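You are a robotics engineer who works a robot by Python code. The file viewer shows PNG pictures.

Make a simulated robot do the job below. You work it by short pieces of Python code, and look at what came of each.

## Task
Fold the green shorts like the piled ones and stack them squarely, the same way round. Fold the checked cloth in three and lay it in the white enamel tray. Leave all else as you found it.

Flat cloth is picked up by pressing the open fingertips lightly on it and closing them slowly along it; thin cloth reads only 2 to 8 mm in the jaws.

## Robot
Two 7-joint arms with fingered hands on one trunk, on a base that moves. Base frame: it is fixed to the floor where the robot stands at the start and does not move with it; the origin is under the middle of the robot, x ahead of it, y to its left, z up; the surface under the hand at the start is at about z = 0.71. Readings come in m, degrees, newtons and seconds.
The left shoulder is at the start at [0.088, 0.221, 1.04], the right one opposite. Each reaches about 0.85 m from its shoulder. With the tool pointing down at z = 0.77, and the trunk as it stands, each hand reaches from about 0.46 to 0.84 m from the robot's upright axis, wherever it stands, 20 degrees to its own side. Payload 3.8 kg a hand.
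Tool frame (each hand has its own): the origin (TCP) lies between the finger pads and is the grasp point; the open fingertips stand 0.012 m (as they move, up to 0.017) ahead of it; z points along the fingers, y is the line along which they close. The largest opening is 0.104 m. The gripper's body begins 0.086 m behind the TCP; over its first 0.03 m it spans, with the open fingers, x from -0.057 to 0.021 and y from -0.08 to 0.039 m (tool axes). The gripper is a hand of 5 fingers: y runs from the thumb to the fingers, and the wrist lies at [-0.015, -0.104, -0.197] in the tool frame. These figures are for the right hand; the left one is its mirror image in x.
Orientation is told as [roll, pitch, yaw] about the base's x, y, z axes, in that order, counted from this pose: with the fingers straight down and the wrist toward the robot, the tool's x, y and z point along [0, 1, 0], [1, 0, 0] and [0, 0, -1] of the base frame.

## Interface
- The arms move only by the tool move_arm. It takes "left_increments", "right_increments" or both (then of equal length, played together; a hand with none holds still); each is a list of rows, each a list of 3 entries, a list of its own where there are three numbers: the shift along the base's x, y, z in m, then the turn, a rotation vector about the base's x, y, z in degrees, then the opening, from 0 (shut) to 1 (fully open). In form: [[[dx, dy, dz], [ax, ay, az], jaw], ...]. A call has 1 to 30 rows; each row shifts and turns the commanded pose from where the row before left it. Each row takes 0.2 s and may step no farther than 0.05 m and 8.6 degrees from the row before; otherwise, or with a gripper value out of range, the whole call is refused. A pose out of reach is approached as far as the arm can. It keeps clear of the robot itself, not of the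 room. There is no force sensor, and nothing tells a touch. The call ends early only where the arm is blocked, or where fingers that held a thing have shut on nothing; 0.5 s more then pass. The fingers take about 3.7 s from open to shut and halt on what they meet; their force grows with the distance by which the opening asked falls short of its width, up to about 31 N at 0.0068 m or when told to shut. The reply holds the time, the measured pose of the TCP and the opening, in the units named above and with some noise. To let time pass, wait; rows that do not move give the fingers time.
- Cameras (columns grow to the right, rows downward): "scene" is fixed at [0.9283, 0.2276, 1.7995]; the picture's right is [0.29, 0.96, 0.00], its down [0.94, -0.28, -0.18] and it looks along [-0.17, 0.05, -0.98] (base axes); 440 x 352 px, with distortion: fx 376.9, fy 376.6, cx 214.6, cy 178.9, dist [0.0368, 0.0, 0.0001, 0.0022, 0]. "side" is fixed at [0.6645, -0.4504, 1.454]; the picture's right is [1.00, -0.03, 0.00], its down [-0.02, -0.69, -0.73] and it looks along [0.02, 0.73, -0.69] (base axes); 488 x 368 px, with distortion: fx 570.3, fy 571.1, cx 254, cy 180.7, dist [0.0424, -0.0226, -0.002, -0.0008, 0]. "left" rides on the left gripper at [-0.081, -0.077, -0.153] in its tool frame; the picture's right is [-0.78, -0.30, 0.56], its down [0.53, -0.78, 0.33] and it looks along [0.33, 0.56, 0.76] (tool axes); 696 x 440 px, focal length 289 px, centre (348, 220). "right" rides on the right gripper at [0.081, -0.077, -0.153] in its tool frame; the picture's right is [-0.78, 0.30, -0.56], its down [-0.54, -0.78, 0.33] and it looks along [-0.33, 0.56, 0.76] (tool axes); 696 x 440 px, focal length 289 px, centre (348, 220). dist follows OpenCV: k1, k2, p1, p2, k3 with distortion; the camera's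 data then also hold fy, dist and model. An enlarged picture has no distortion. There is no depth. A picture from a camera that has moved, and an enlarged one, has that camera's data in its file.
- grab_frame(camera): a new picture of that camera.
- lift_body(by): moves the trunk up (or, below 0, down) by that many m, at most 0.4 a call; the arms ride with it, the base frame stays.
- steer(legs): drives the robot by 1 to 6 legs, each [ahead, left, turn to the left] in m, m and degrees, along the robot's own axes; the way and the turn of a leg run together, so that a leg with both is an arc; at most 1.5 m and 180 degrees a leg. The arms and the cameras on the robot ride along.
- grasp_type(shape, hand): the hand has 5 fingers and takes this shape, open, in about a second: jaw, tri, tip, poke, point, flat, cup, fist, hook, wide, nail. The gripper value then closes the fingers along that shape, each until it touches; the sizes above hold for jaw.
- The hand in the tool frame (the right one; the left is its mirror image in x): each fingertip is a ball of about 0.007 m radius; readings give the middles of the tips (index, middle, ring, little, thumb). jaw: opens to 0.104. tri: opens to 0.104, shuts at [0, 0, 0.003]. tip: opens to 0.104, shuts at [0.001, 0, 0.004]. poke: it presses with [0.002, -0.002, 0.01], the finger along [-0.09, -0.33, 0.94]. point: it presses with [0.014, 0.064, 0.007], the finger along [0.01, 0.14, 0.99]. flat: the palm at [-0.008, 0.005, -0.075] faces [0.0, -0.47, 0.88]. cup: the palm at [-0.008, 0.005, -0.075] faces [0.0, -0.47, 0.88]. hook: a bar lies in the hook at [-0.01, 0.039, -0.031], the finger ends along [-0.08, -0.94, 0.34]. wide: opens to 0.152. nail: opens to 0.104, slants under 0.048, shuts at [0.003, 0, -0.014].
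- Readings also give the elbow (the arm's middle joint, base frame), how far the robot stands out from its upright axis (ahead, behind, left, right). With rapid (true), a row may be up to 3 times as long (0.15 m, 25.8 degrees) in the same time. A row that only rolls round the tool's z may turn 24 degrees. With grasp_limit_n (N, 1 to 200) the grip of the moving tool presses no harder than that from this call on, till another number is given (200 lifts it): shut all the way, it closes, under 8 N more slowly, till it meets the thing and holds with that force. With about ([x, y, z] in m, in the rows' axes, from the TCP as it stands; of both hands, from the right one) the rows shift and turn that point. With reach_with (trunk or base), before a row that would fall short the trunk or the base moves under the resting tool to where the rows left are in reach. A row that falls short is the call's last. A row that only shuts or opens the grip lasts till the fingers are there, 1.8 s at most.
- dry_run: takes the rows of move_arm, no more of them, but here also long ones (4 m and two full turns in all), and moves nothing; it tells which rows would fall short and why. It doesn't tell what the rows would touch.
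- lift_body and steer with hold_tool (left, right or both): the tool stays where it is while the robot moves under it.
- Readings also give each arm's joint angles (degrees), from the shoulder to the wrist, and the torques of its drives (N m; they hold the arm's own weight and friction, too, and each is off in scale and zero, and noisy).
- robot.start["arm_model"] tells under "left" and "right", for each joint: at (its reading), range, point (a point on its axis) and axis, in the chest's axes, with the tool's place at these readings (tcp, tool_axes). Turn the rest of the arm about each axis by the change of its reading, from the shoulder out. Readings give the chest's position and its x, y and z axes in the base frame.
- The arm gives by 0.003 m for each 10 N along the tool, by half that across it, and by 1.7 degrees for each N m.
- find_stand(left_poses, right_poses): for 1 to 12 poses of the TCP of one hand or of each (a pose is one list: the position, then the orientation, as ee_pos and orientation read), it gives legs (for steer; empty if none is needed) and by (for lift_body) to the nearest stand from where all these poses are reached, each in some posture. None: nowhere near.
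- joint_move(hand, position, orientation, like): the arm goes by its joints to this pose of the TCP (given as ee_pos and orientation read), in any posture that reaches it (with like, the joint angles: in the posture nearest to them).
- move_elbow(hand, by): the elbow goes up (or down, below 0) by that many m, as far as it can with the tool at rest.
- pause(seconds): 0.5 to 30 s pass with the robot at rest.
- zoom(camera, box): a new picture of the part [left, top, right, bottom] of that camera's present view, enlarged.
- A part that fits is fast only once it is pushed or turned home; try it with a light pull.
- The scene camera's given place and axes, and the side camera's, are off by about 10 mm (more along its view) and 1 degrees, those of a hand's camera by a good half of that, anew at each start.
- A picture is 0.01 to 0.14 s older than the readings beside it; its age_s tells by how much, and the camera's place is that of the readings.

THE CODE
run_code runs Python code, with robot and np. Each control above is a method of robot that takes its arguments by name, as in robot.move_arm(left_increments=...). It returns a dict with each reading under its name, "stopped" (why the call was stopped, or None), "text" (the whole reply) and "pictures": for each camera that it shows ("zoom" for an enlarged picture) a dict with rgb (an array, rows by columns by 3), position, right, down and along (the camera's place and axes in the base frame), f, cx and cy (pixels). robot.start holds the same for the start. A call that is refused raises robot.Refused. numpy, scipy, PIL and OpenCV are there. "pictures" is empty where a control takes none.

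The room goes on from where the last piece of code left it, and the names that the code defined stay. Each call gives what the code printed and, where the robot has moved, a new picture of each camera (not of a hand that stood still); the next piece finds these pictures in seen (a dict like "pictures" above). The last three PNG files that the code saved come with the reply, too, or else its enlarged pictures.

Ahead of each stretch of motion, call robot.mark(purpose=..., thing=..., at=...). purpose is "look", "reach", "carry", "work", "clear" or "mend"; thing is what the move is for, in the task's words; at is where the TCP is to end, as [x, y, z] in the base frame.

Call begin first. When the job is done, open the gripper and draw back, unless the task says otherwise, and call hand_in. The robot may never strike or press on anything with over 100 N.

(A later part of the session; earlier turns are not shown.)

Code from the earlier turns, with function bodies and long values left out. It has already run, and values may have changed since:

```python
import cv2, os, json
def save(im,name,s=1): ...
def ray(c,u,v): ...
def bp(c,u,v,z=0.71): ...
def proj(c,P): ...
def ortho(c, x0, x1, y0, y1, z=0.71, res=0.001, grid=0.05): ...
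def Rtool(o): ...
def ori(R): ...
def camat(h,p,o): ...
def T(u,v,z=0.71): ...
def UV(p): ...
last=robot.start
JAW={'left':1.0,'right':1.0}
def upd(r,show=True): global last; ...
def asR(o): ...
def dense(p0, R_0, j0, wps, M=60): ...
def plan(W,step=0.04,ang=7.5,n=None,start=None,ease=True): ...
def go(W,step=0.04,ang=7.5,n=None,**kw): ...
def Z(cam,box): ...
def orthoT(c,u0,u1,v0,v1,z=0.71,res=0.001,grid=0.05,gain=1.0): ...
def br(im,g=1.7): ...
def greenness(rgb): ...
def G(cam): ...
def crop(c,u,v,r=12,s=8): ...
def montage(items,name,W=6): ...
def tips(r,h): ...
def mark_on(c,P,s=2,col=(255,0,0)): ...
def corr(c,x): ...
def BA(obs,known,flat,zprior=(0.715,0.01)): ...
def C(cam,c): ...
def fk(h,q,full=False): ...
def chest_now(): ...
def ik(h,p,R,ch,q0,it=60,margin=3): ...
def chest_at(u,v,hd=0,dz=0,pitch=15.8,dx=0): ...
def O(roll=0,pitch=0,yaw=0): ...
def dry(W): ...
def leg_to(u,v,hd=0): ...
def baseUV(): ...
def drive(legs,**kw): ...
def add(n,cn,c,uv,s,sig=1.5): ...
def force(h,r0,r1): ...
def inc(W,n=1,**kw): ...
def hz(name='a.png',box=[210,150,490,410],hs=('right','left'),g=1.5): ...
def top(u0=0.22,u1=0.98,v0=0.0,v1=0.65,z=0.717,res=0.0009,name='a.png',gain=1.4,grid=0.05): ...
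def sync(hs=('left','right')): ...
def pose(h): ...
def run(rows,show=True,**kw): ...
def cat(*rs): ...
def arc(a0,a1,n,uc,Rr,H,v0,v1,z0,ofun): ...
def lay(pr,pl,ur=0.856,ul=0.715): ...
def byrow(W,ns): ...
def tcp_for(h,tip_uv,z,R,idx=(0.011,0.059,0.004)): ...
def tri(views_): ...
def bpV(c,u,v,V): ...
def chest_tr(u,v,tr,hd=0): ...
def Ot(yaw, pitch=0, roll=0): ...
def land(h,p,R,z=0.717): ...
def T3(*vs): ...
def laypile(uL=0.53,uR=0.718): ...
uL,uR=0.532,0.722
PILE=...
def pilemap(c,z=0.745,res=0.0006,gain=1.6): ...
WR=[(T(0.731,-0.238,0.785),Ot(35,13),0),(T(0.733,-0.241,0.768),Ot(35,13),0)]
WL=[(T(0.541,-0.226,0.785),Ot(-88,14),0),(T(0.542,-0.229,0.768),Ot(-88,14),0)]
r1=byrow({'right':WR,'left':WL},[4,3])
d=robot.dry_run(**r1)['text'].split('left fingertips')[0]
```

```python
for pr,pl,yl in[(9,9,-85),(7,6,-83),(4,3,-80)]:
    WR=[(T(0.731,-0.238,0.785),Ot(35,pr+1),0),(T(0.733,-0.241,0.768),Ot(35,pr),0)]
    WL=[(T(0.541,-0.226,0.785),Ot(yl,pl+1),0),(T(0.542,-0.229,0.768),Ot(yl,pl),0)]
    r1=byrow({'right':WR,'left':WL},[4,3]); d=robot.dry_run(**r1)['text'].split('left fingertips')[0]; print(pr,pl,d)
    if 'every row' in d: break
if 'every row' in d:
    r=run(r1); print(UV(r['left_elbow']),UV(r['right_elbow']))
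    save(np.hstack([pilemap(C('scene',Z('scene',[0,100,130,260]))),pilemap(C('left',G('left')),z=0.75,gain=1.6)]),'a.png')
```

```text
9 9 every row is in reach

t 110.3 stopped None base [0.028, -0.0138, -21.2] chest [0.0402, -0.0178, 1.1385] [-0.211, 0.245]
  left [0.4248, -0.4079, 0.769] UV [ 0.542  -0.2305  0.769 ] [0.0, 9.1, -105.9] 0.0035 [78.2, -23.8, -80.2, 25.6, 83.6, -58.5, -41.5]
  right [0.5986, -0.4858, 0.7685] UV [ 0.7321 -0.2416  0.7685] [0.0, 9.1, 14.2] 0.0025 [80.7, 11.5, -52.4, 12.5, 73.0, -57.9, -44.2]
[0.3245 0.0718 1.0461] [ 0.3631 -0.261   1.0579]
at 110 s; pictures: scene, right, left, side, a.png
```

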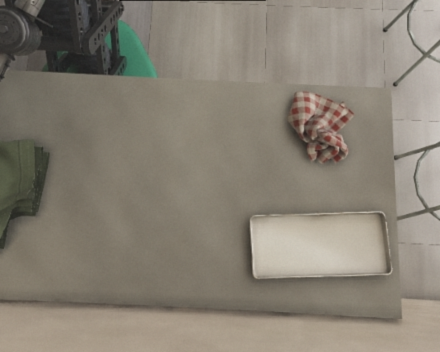

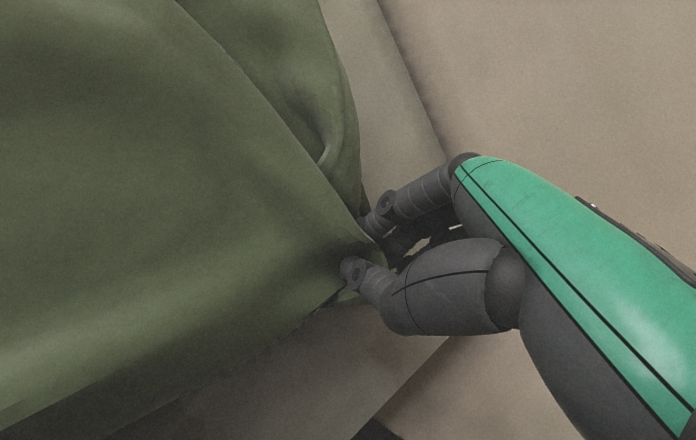

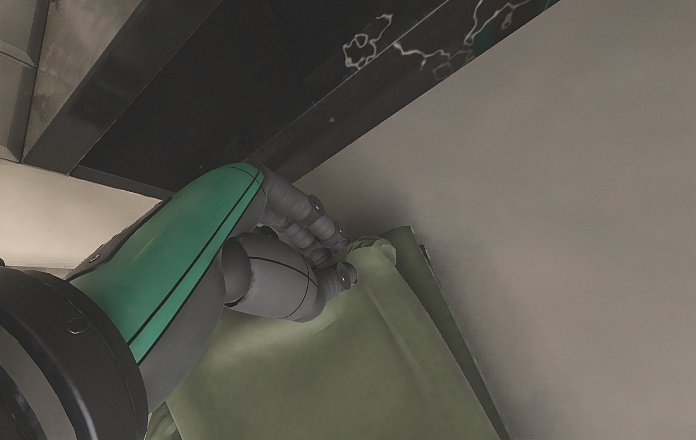

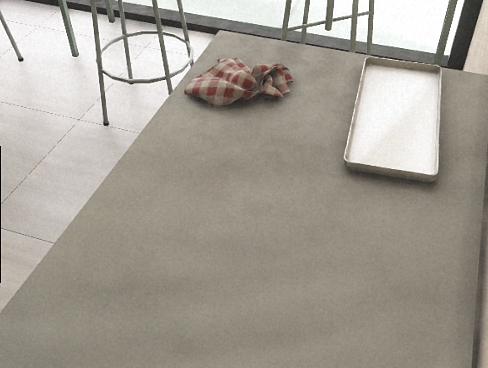

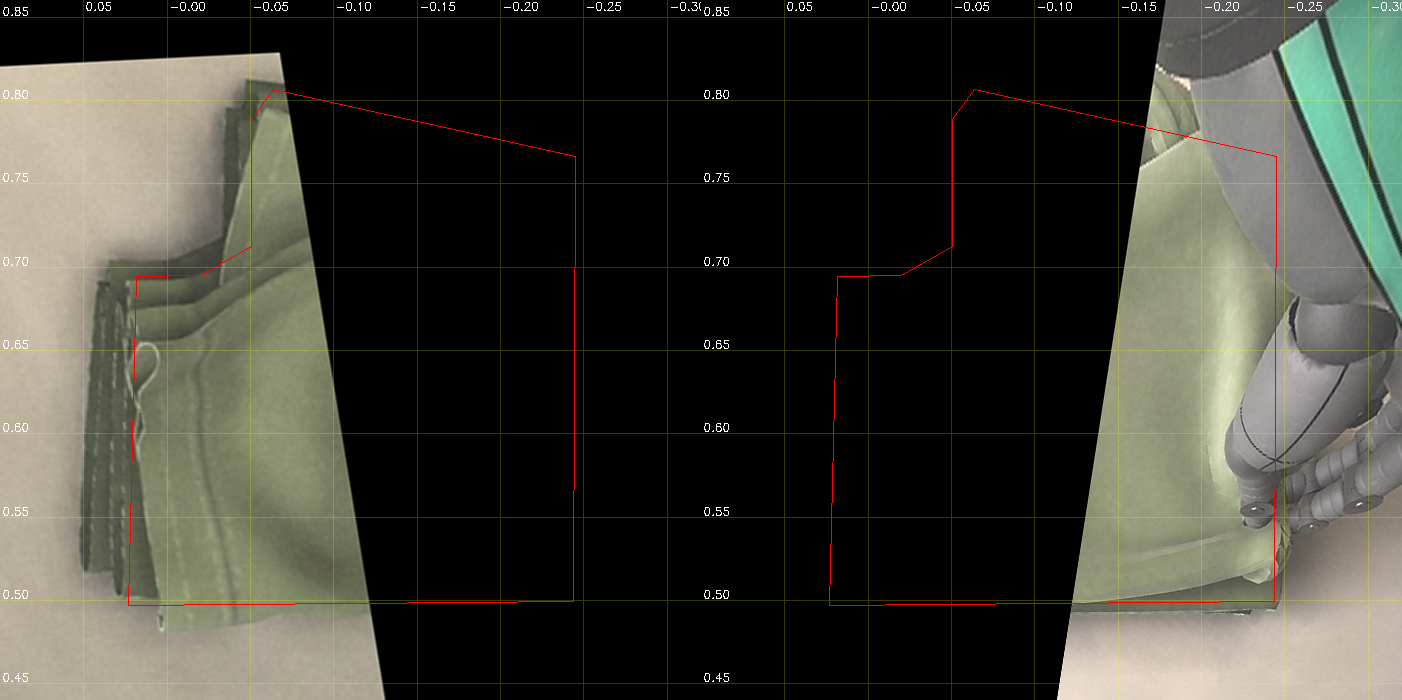

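```python
WR=[(T(0.732,-0.241,0.769),Ot(35,7),0.16),(T(0.730,-0.241,0.778),Ot(35,5),0.32),(T(0.722,-0.238,0.82),Ot(33,2),0.42),(T(0.58,-0.2,0.97),Ot(5,5),0.5)]
WL=[(T(0.542,-0.231,0.770),Ot(-85,6),0.16),(T(0.541,-0.232,0.78),Ot(-85,3),0.32),(T(0.54,-0.225,0.82),Ot(-83,0),0.42),(T(0.50,0.07,0.95),Ot(-65,5),0.5)]
r1=cat(byrow({'right':WR[:3],'left':WL[:3]},[3,3,3]))
J0=dict(JAW); JAW.update(left=0.42,right=0.42)
r1=cat(r1,plan({'right':WR[3:],'left':WL[3:]},step=0.035,start={'right':WR[2][:2],'left':WL[2][:2]})); JAW.update(J0)
d=robot.dry_run(**r1)['text'].split('left fingertips')[0]; print(d)
if 'every row' in d:
    robot.mark(purpose='clear',thing='green shorts',at=WR[-1][0].tolist())
    r=run(r1); print(UV(r['left_elbow']),UV(r['right_elbow']))
    save(np.hstack([pilemap(C('right',G('right')),z=0.755,gain=1.8),pilemap(C('left',G('left')),z=0.755,gain=1.6)]),'a.png')
```

```text
every row is in reach

t 114.9 stopped None base [0.0279, -0.0138, -21.2] chest [0.0407, -0.0189, 1.1378] [-0.211, 0.245]
  left [0.4917, -0.1138, 0.95] UV [0.5001 0.0682 0.95  ] [0.2, 5.2, -85.6] 0.051 [95.6, 50.8, -82.0, 111.9, 91.9, -63.9, -4.0]
  right [0.4707, -0.3946, 0.9696] UV [ 0.5801 -0.2017  0.9696] [-0.3, 5.0, -15.8] 0.0505 [72.1, 50.1, -50.0, 107.8, 56.8, -88.5, 39.8]
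[0.2932 0.4247 1.123 ] [ 0.272  -0.4348  1.0558]
at 115 s; pictures: scene, right, left, side, a.png
```

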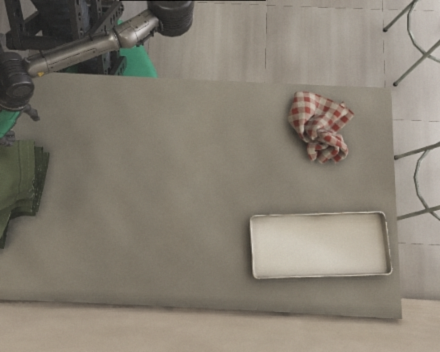

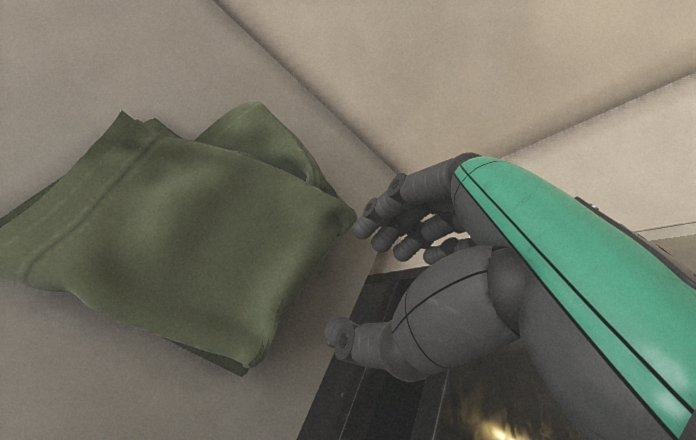

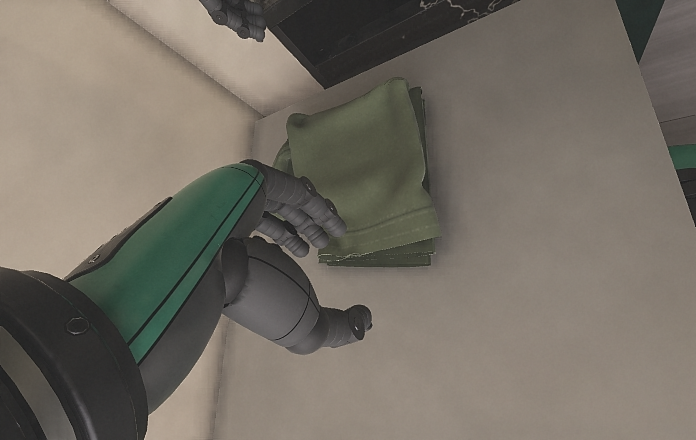

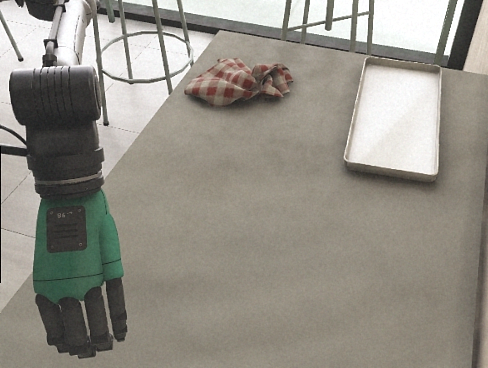

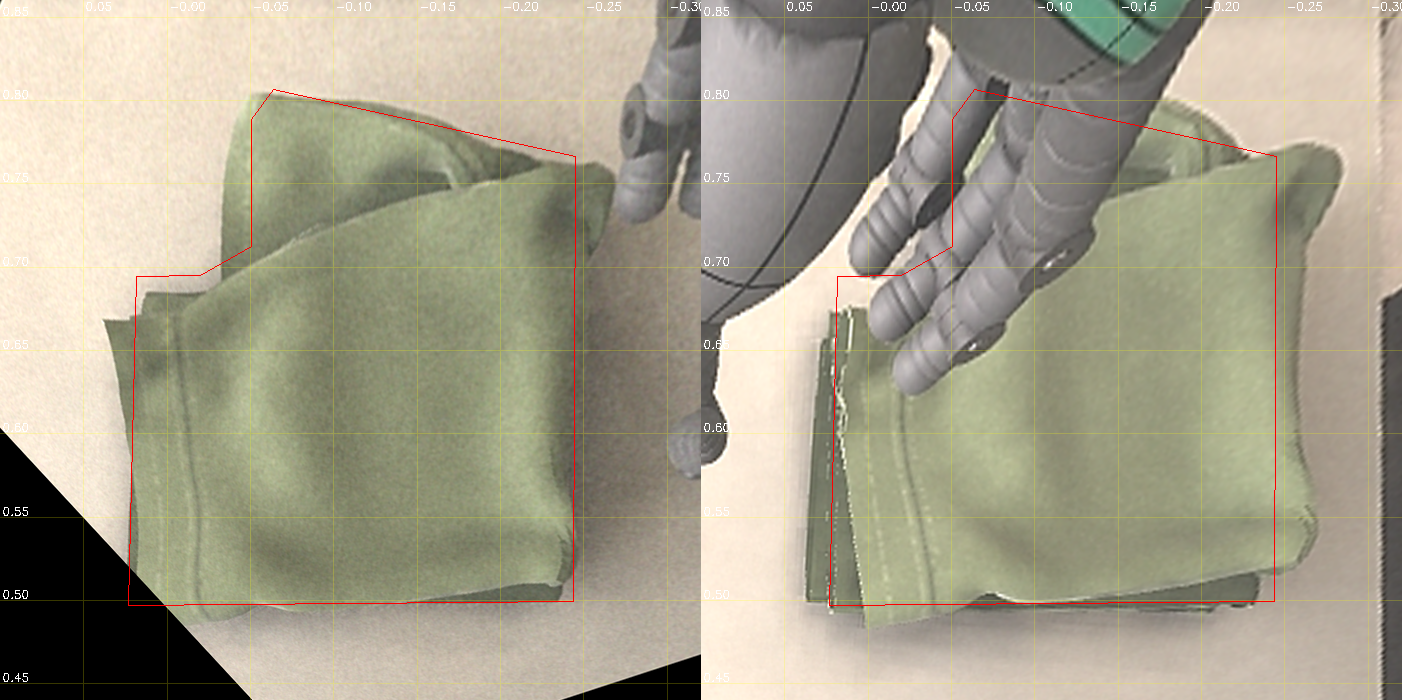

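```python
zr_3=Z('right',[0,80,380,400]); zl_3=Z('left',[250,60,470,280]); zs_3=Z('scene',[0,125,100,260])
save(br(zr_3,1.8),'a.png',1.7); save(br(zl_3,1.7),'b.png',1.7); save(br(zs_3,1.7),'c.png',2)
```

```text
at 115 s; pictures: a.png, b.png, c.png
```

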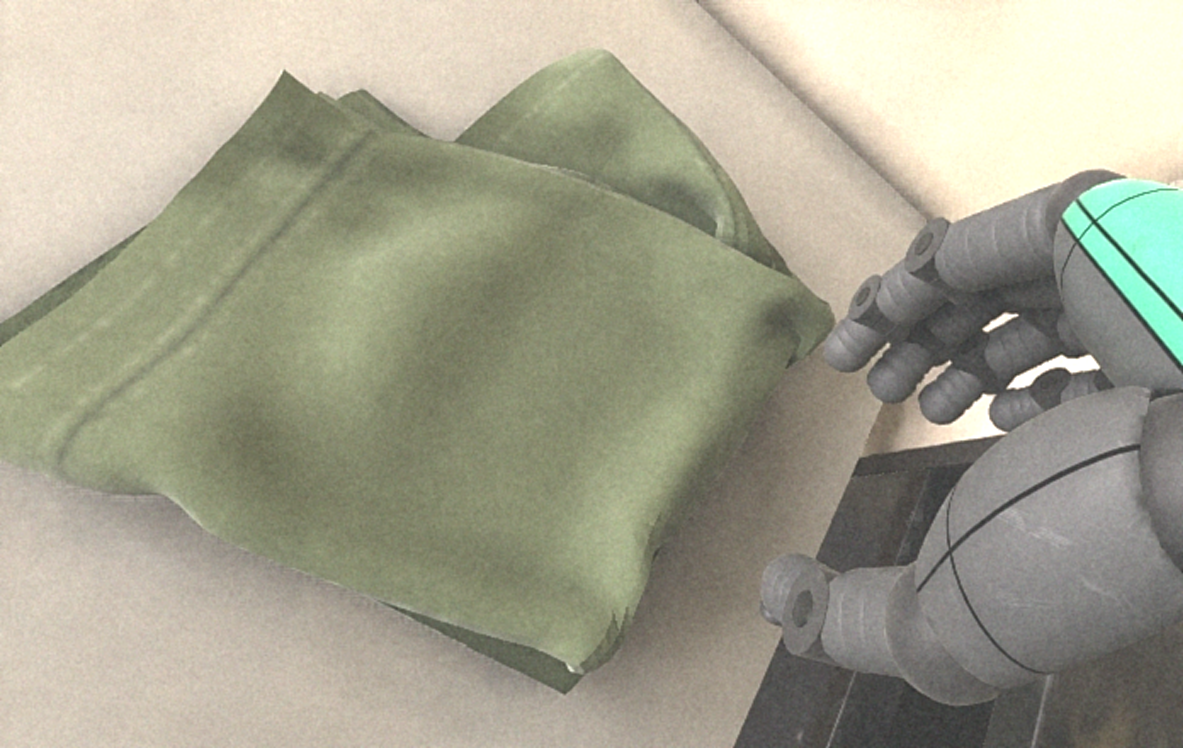

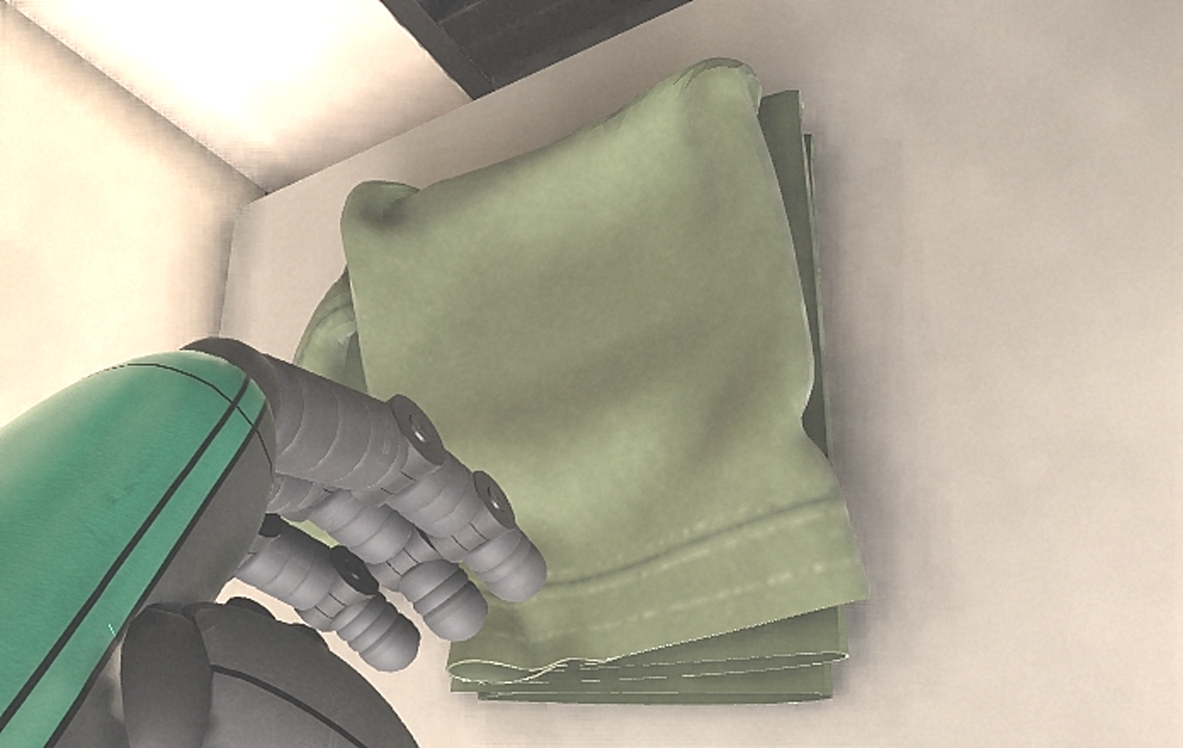

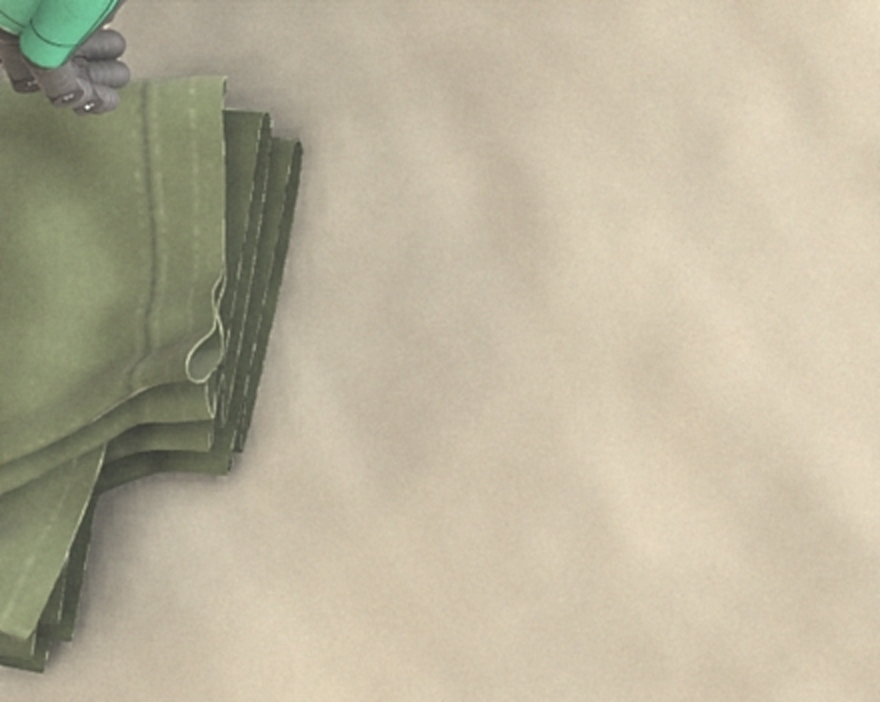

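```python
R3=C('right',zr_3);L3=C('left',zl_3);S3=C('scene',zs_3)
print('fold near',T3((R3,(578,672),1.7),(L3,(757,88),1.7)))
print('pile fold near',T3((R3,(567,694),1.7),(L3,(798,90),1.7)))
print('fold far',T3((R3,(830,315),1.7),(L3,(375,182),1.7)))
print('waist far',T3((R3,(286,70),1.7),(L3,(448,668),1.7),(S3,(196,380),2)))
print('waist near',T3((L3,(869,598),1.7),(S3,(225,77),2)))
print('pile waist near',T3((L3,(848,656),1.7),(S3,(268,114),2)))
print('hem far',T3((R3,(603,50),1.7),(S3,(27,636),2)))
print('kink',T3((R3,(162,494),1.7),(L3,(803,420),1.7)))
```

```text
fold near (array([ 0.5106, -0.2311,  0.766 ]), [array([ 0.1, -1.8]), array([ 1.2, -1.3])])
pile fold near (array([ 0.4991, -0.2382,  0.7469]), [array([-0. ,  0.2]), array([-0.2,  0.2])])
fold far (array([ 0.734 , -0.2564,  0.7776]), [array([-1.7,  6.3]), array([-6.8,  2.7])])
waist far (array([0.6574, 0.0239, 0.7787]), [array([2.2, 3.9]), array([-1.6,  7.6]), array([-3.7, -0.8])])
waist near (array([0.4843, 0.0014, 0.7459]), [array([1.7, 2.6]), array([-1.7,  0.4])])
pile waist near (array([0.499 , 0.0184, 0.7252]), [array([1.6, 2.4]), array([-1.6,  0.5])])
hem far (array([ 0.7954, -0.0513,  0.761 ]), [array([-2. ,  0.2]), array([-1.8,  1.2])])
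kink (array([ 0.4973, -0.0609,  0.7802]), [array([-0.8,  2.8]), array([-2.3,  1.6])])
at 115 s; pictures: none, as the robot has not moved
```

```python
robot.mark(purpose='reach',thing='green shorts',at=T(0.6,-0.05,0.70).tolist())
r=upd(robot.grasp_type(shape='flat',hand='left')); JAW['left']=1.0; print(r['left_fingertips'])
sync(['left'])
PALM=np.array([0.008,0.005,-0.075])
def palm_tcp(u,v,z,R): return T(u,v,z)-R@PALM
Rf=Ot(-25,-28)
W={'left':[(palm_tcp(0.43,0.07,0.92,Ot(-45,-14)),Ot(-45,-14),1),(palm_tcp(0.42,0.0,0.815,Rf),Rf,1)]}
r1=plan(W,step=0.03); d=robot.dry_run(**r1)['text']; print(d)
```

```text
t 115.8 stopped None base [0.0279, -0.0138, -21.2] chest [0.0407, -0.0185, 1.1378] [-0.211, 0.245]
  left [0.4916, -0.1136, 0.95] UV [0.4999 0.0684 0.95  ] [0.2, 5.2, -85.6] 0.096 [95.7, 50.7, -82.0, 111.9, 91.9, -64.0, -3.9]
  right [0.4709, -0.3942, 0.9696] UV [ 0.5802 -0.2013  0.9696] [-0.3, 5.0, -15.7] 0.0505 [72.1, 50.1, -50.0, 107.7, 56.8, -88.5, 39.8]
[[-0.0107, 0.094, -0.0217], [0.0106, 0.1038, -0.0169], [0.0328, 0.094, -0.0202], [0.0539, 0.072, -0.0337], [-0.046, 0.0527, -0.0447]]
every row is in reach
left fingertips at the last pose, as now bent (base frame): [[0.451, -0.237, 0.809], [0.474, -0.23, 0.809], [0.484, -0.207, 0.808], [0.481, -0.174, 0.808], [0.394, -0.227, 0.81]]
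at 116 s; pictures: scene, left, side
```

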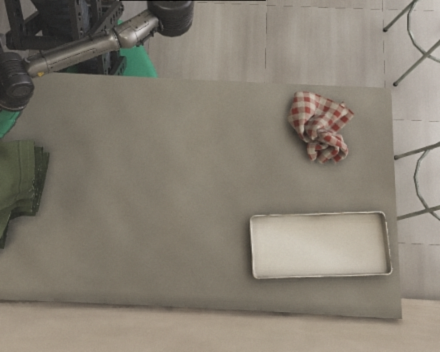

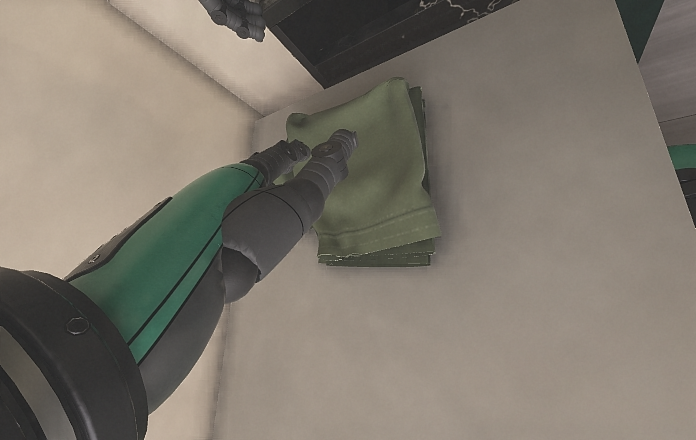

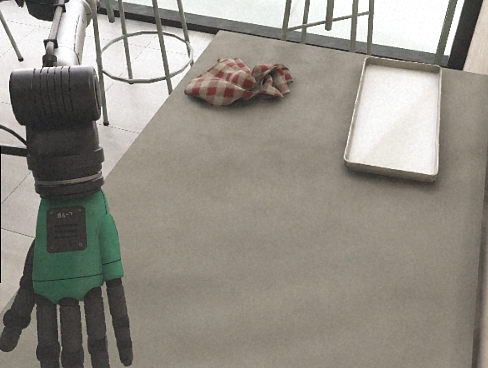

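```python
r=run(r1); print(UV(r['left_elbow']))
zl_4=Z('left',[280,40,620,260]); save(br(zl_4,1.9),'a.png',1.8)
```

```text
t 118.3 stopped None base [0.0279, -0.0138, -21.2] chest [0.0405, -0.0184, 1.1383] [-0.211, 0.245]
  left [0.4084, -0.1771, 0.7461] UV [ 0.4447 -0.0205  0.7461] [-0.4, -28.1, -45.9] 0.096 [42.6, 41.6, -86.1, 120.8, -28.3, -56.3, 82.0]
  right [0.4708, -0.3941, 0.9698] UV [ 0.5801 -0.2012  0.9698] [-0.3, 5.0, -15.7] 0.0505 [72.1, 50.1, -50.0, 107.7, 56.8, -88.4, 39.8]
[0.2192 0.389  0.935 ]
at 118 s; pictures: scene, left, side, a.png
```

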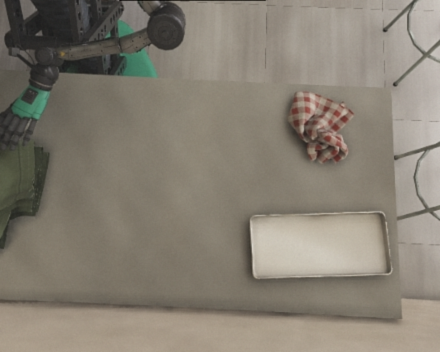

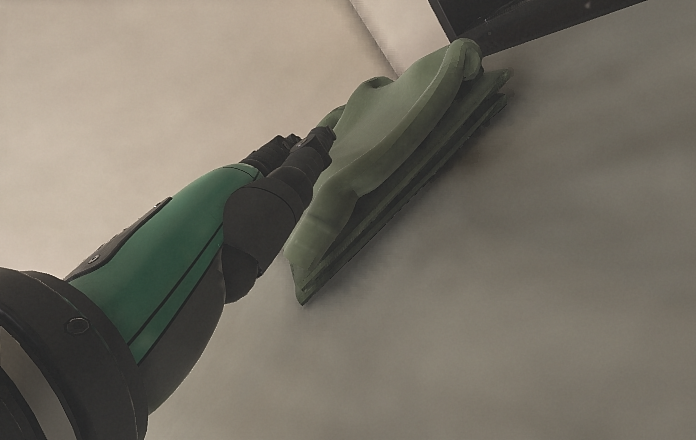

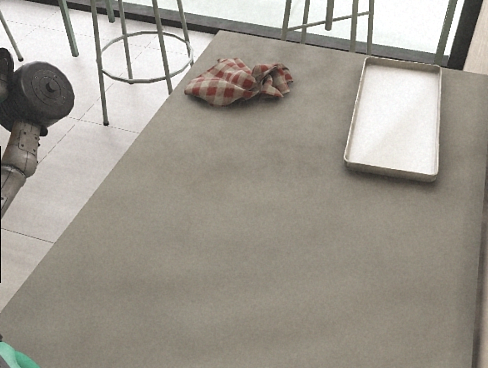

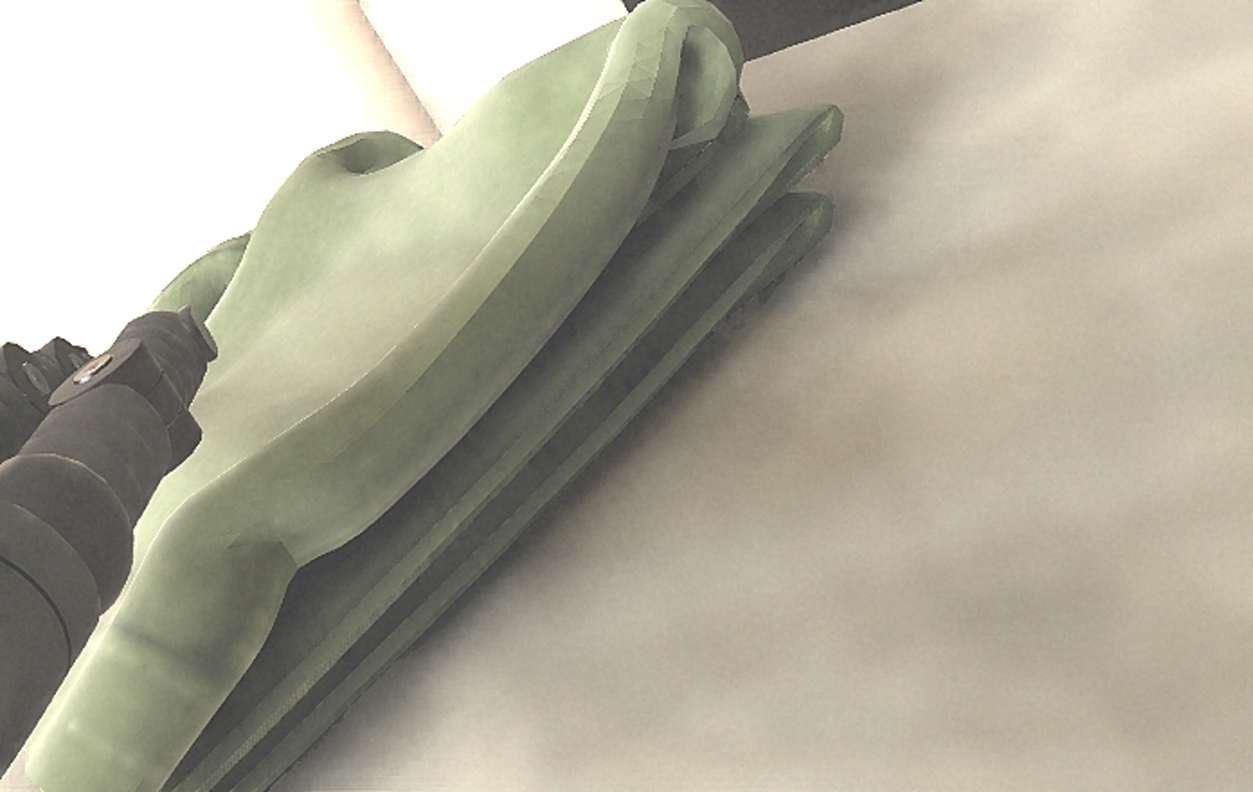

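```python
def P_(u,v,z,yaw): 
    R=Ot(yaw,-29); return (palm_tcp(u,v,z,R),R,1)
r0=last
seq=[(P_(0.47,-0.035,0.812,-15),3),(P_(0.472,-0.033,0.775,-15),3),(P_(0.484,-0.02,0.766,-15),3)]
r1=byrow({'left':[s[0] for s in seq]},[s[1] for s in seq]); d=robot.dry_run(**r1)['text']; print(d[:200])
if 'every row' in d:
    robot.mark(purpose='work',thing='green shorts',at=seq[-1][0][0].tolist())
    r=run(r1); print(force('left',r0,r),[UV(p) for p in tips(r,'left')])
```

```text
every row is in reach
left fingertips at the last pose, as now bent (base frame): [[0.518, -0.268, 0.766], [0.541, -0.256, 0.766], [0.546, -0.232, 0.765], [0.539, -0.2, 0.766], [0.465, -0.264, 0.766]]
t 121.3 stopped None base [0.0279, -0.0138, -21.2] chest [0.0404, -0.0184, 1.1386] [-0.211, 0.245]
  left [0.4672, -0.2159, 0.6967] UV [ 0.5134 -0.0359  0.6967] [0.1, -29.2, -36.0] 0.096 [41.8, 28.0, -83.2, 99.9, -32.3, -57.7, 88.4]
  right [0.4708, -0.3942, 0.9696] UV [ 0.5801 -0.2013  0.9696] [-0.3, 5.0, -15.7] 0.0505 [72.9, 50.6, -51.2, 107.7, 57.3, -87.8, 40.1]
(array([-0.2382,  0.9377, -0.1926]), array([ 0.58, -2.29, -0.11, -0.24,  0.  , -0.17,  0.07])) [array([ 0.5795, -0.0666,  0.7656]), array([ 0.5959, -0.0471,  0.7657]), array([ 0.5927, -0.0231,  0.7643]), array([0.5749, 0.0043, 0.7651]), array([ 0.5277, -0.0826,  0.765 ])]
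at 121 s; pictures: scene, left, side
```

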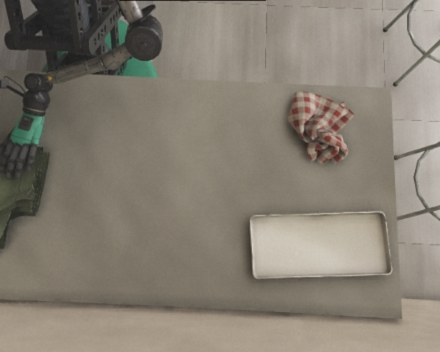

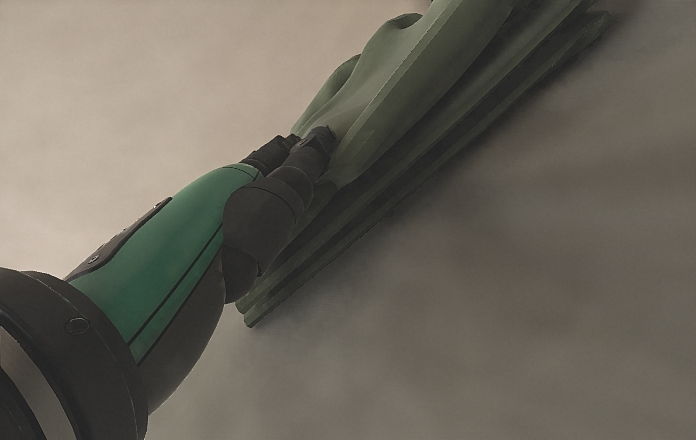

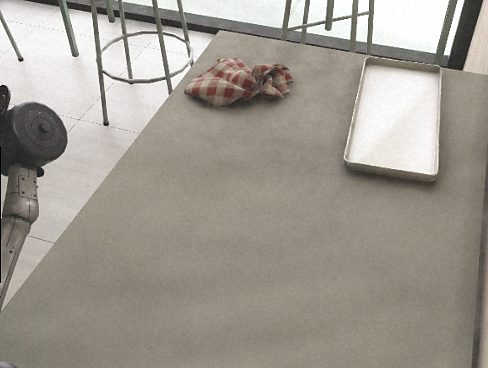

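```python
r0=last
r=inc({'left':([0,0,-0.007],1)},n=2); print(force('left',r0,r))
save(br(Z('left',[280,0,620,260]),2.6),'a.png',1.8)
```

```text
t 122.2 stopped None base [0.0279, -0.0138, -21.2] chest [0.0402, -0.0183, 1.1387] [-0.211, 0.245]
  left [0.4667, -0.2168, 0.691] UV [ 0.5133 -0.0369  0.691 ] [0.0, -29.2, -36.0] 0.096 [41.4, 27.5, -83.2, 98.7, -33.1, -57.1, 89.1]
  right [0.4706, -0.3941, 0.9698] UV [ 0.5799 -0.2013  0.9698] [-0.3, 5.0, -15.7] 0.0505 [72.9, 50.6, -51.2, 107.7, 57.3, -87.8, 40.1]
(array([ 0.0462, -0.4645,  2.008 ]), array([-0.91,  0.76, -0.66, -0.69,  0.33, -0.07, -0.08]))
at 122 s; pictures: scene, left, side, a.png
```

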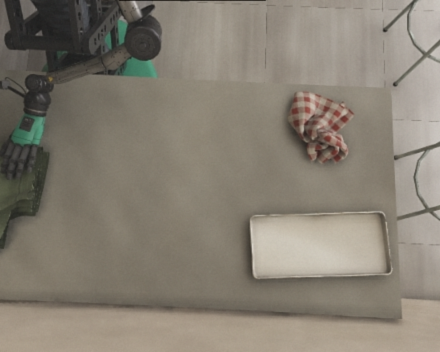

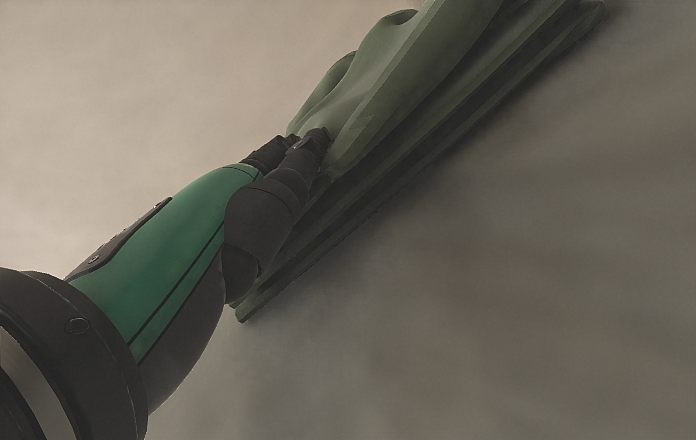

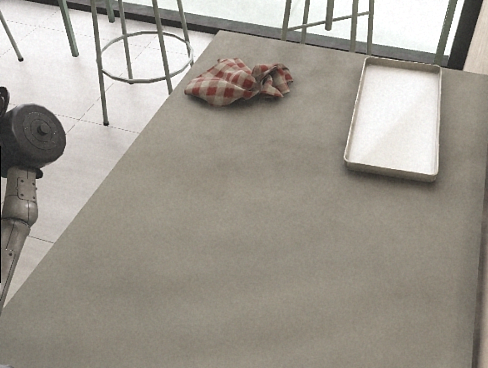

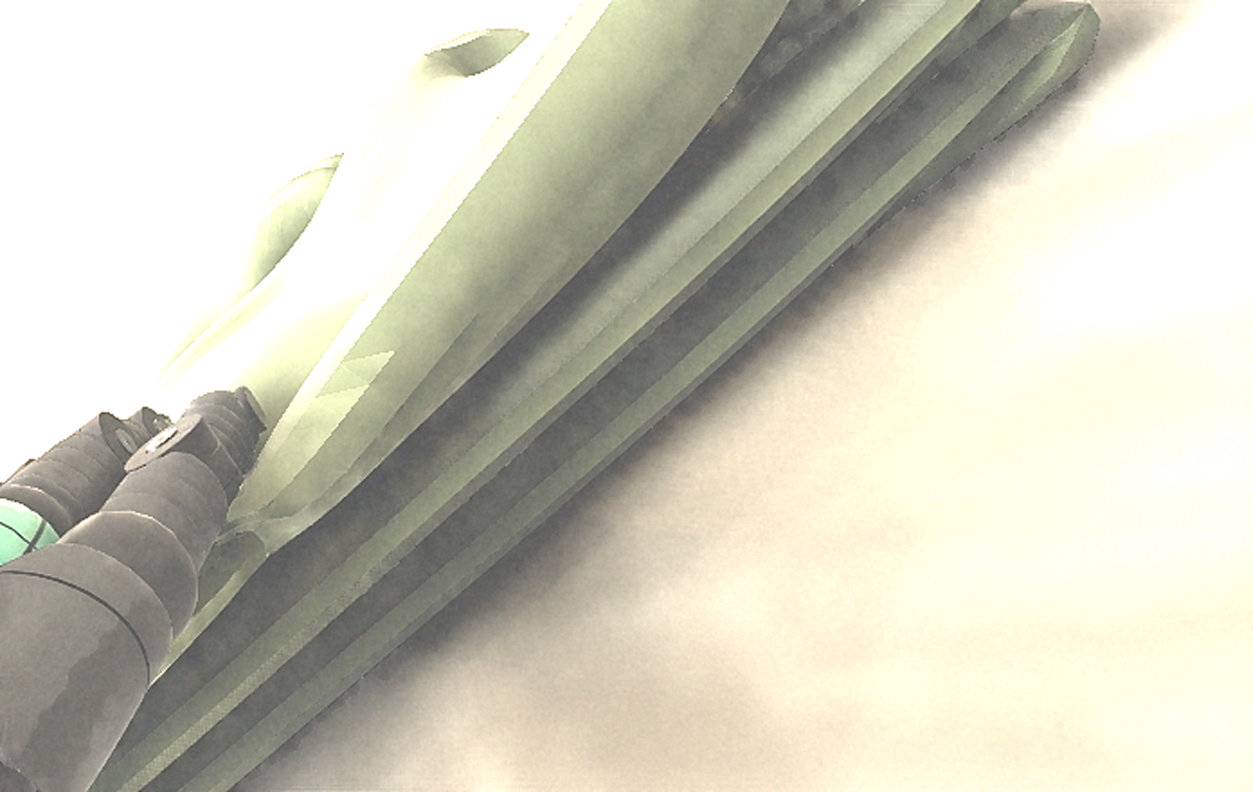

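```python
def P2_(u,v,z,yaw): 
    R=Ot(yaw,-27); return (palm_tcp(u,v,z+0.003,R),R,1)
seq=[(P_(0.486,-0.02,0.80,-15),2),(P2_(0.585,-0.02,0.805,-10),3),(P2_(0.587,-0.02,0.759,-10),4),(P2_(0.588,-0.022,0.805,-10),2),
     (P2_(0.64,-0.165,0.815,-24),5),(P2_(0.641,-0.167,0.767,-24),4),(P2_(0.638,-0.167,0.812,-24),2),
     (P2_(0.478,-0.155,0.818,-28),5),(P2_(0.478,-0.157,0.768,-28),4),(P2_(0.475,-0.152,0.82,-28),2)]
r1=byrow({'left':[s[0] for s in seq]},[s[1] for s in seq])
for part in(r1['left_increments'][:14],):pass
a1={'left_increments':r1['left_increments'][:20]}; a2={'left_increments':r1['left_increments'][20:]}
d=robot.dry_run(left_increments=r1['left_increments'][:30])['text']; print(d[:300])
if 'every row' in d:
    r=run(a1); print(force('left',r0,r))
    if not r['stopped']: r=run(a2)
    zl_5=Z('left',[260,40,620,300]); save(br(zl_5,1.9),'a.png',1.6)
```

```text
every row is in reach
left fingertips at the last pose, as now bent (base frame): [[0.446, -0.408, 0.78], [0.47, -0.401, 0.78], [0.48, -0.379, 0.779], [0.481, -0.347, 0.78], [0.397, -0.392, 0.782]]
t 126.7 stopped None base [0.0279, -0.0138, -21.2] chest [0.0403, -0.0184, 1.1384] [-0.211, 0.245]
  left [0.5561, -0.4115, 0.7008] UV [ 0.666  -0.1872  0.7008] [-0.1, -27.3, -44.8] 0.0 [60.7, -11.9, -83.4, 36.6, -19.3, -27.1, 86.2]
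  right [0.4707, -0.3942, 0.9697] UV [ 0.58   -0.2014  0.9697] [-0.3, 5.0, -15.7] 0.0505 [73.0, 50.6, -51.1, 107.7, 57.4, -87.9, 40.1]
(array([-2.7344,  5.1097,  0.3421]), array([ 3.93, -3.57, -1.9 , -1.35,  0.52,  0.05, -0.04]))
t 129.8 stopped None base [0.0279, -0.0138, -21.2] chest [0.0406, -0.0184, 1.1384] [-0.211, 0.245]
  left [0.4042, -0.3388, 0.7534] UV [ 0.4982 -0.1732  0.7534] [-0.1, -27.0, -49.1] 0.0 [54.5, 12.1, -89.3, 95.0, -16.2, -58.0, 78.4]
  right [0.4709, -0.3942, 0.9695] UV [ 0.5802 -0.2013  0.9695] [-0.2, 5.0, -15.7] 0.0505 [73.0, 50.6, -51.1, 107.7, 57.4, -87.9, 40.1]
at 130 s; pictures: scene, left, side, a.png
```

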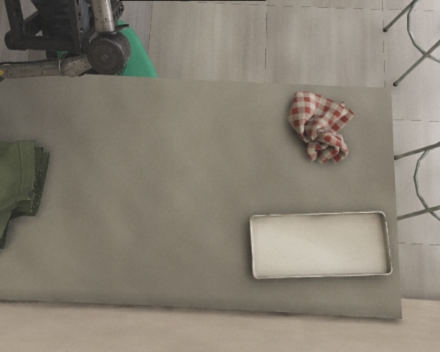

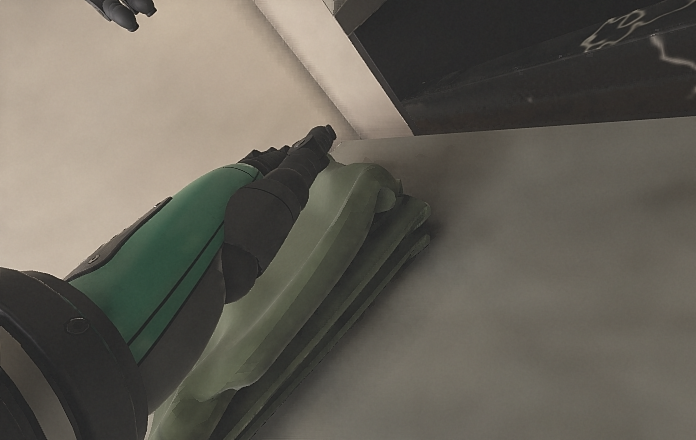

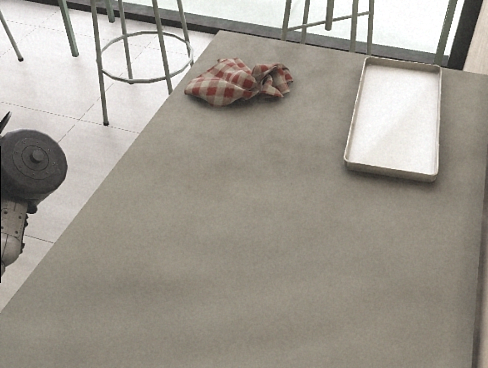

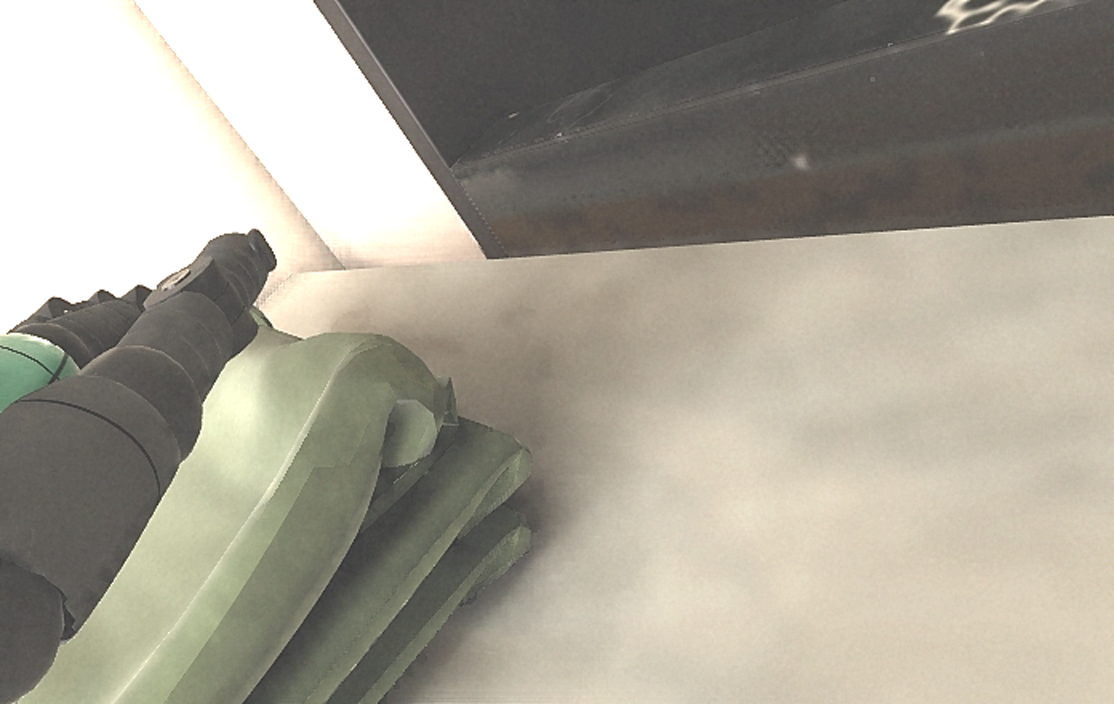

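```python
W={'left':[(T(0.49,-0.08,0.83),Ot(-35,-15),1),(T(0.47,0.13,0.93),Ot(-45,0),1)]}
r1=plan(W,step=0.04); d=robot.dry_run(**r1)['text']; print(d[:100])
robot.mark(purpose='clear',thing='green shorts',at=W['left'][-1][0].tolist())
r=run(r1); r=upd(robot.grasp_type(shape='jaw',hand='left')); JAW['left']=1.0
zr_3=Z('right',[0,80,380,400]); zl_3=Z('left',[250,20,500,240]); zs_3=Z('scene',[0,125,100,260])
save(br(zr_3,1.8),'a.png',1.7); save(br(zl_3,1.7),'b.png',1.7); save(np.hstack([pilemap(C('right',zr_3),z=0.76,gain=1.8),pilemap(C('scene',zs_3),z=0.76,gain=1.6)]),'c.png')
```

```text
every row is in reach
left fingertips at the last pose, as now bent (base frame): [[0.515, -0.136, 0
t 132.2 stopped None base [0.0279, -0.0138, -21.2] chest [0.0406, -0.0183, 1.1384] [-0.211, 0.245]
  left [0.4865, -0.0464, 0.929] UV [0.4713 0.1294 0.929 ] [-0.3, -0.3, -66.0] 0.0 [82.3, 69.2, -73.3, 128.7, 76.6, -58.2, 16.1]
  right [0.4708, -0.3942, 0.9695] UV [ 0.5801 -0.2013  0.9695] [-0.3, 5.1, -15.7] 0.0505 [73.0, 50.6, -51.1, 107.7, 57.4, -87.9, 40.1]
t 133.1 stopped None base [0.0279, -0.0138, -21.2] chest [0.0406, -0.0183, 1.1384] [-0.211, 0.245]
  left [0.4867, -0.0465, 0.9289] UV [0.4715 0.1294 0.9289] [-0.3, -0.2, -65.9] 0.099 [82.3, 69.1, -73.3, 128.6, 76.5, -58.4, 16.2]
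  right [0.4709, -0.3941, 0.9696] UV [ 0.5802 -0.2012  0.9696] [-0.3, 5.0, -15.7] 0.0505 [73.0, 50.6, -51.1, 107.7, 57.4, -87.9, 40.1]
at 133 s; pictures: scene, left, side, a.png, b.png, c.png
```

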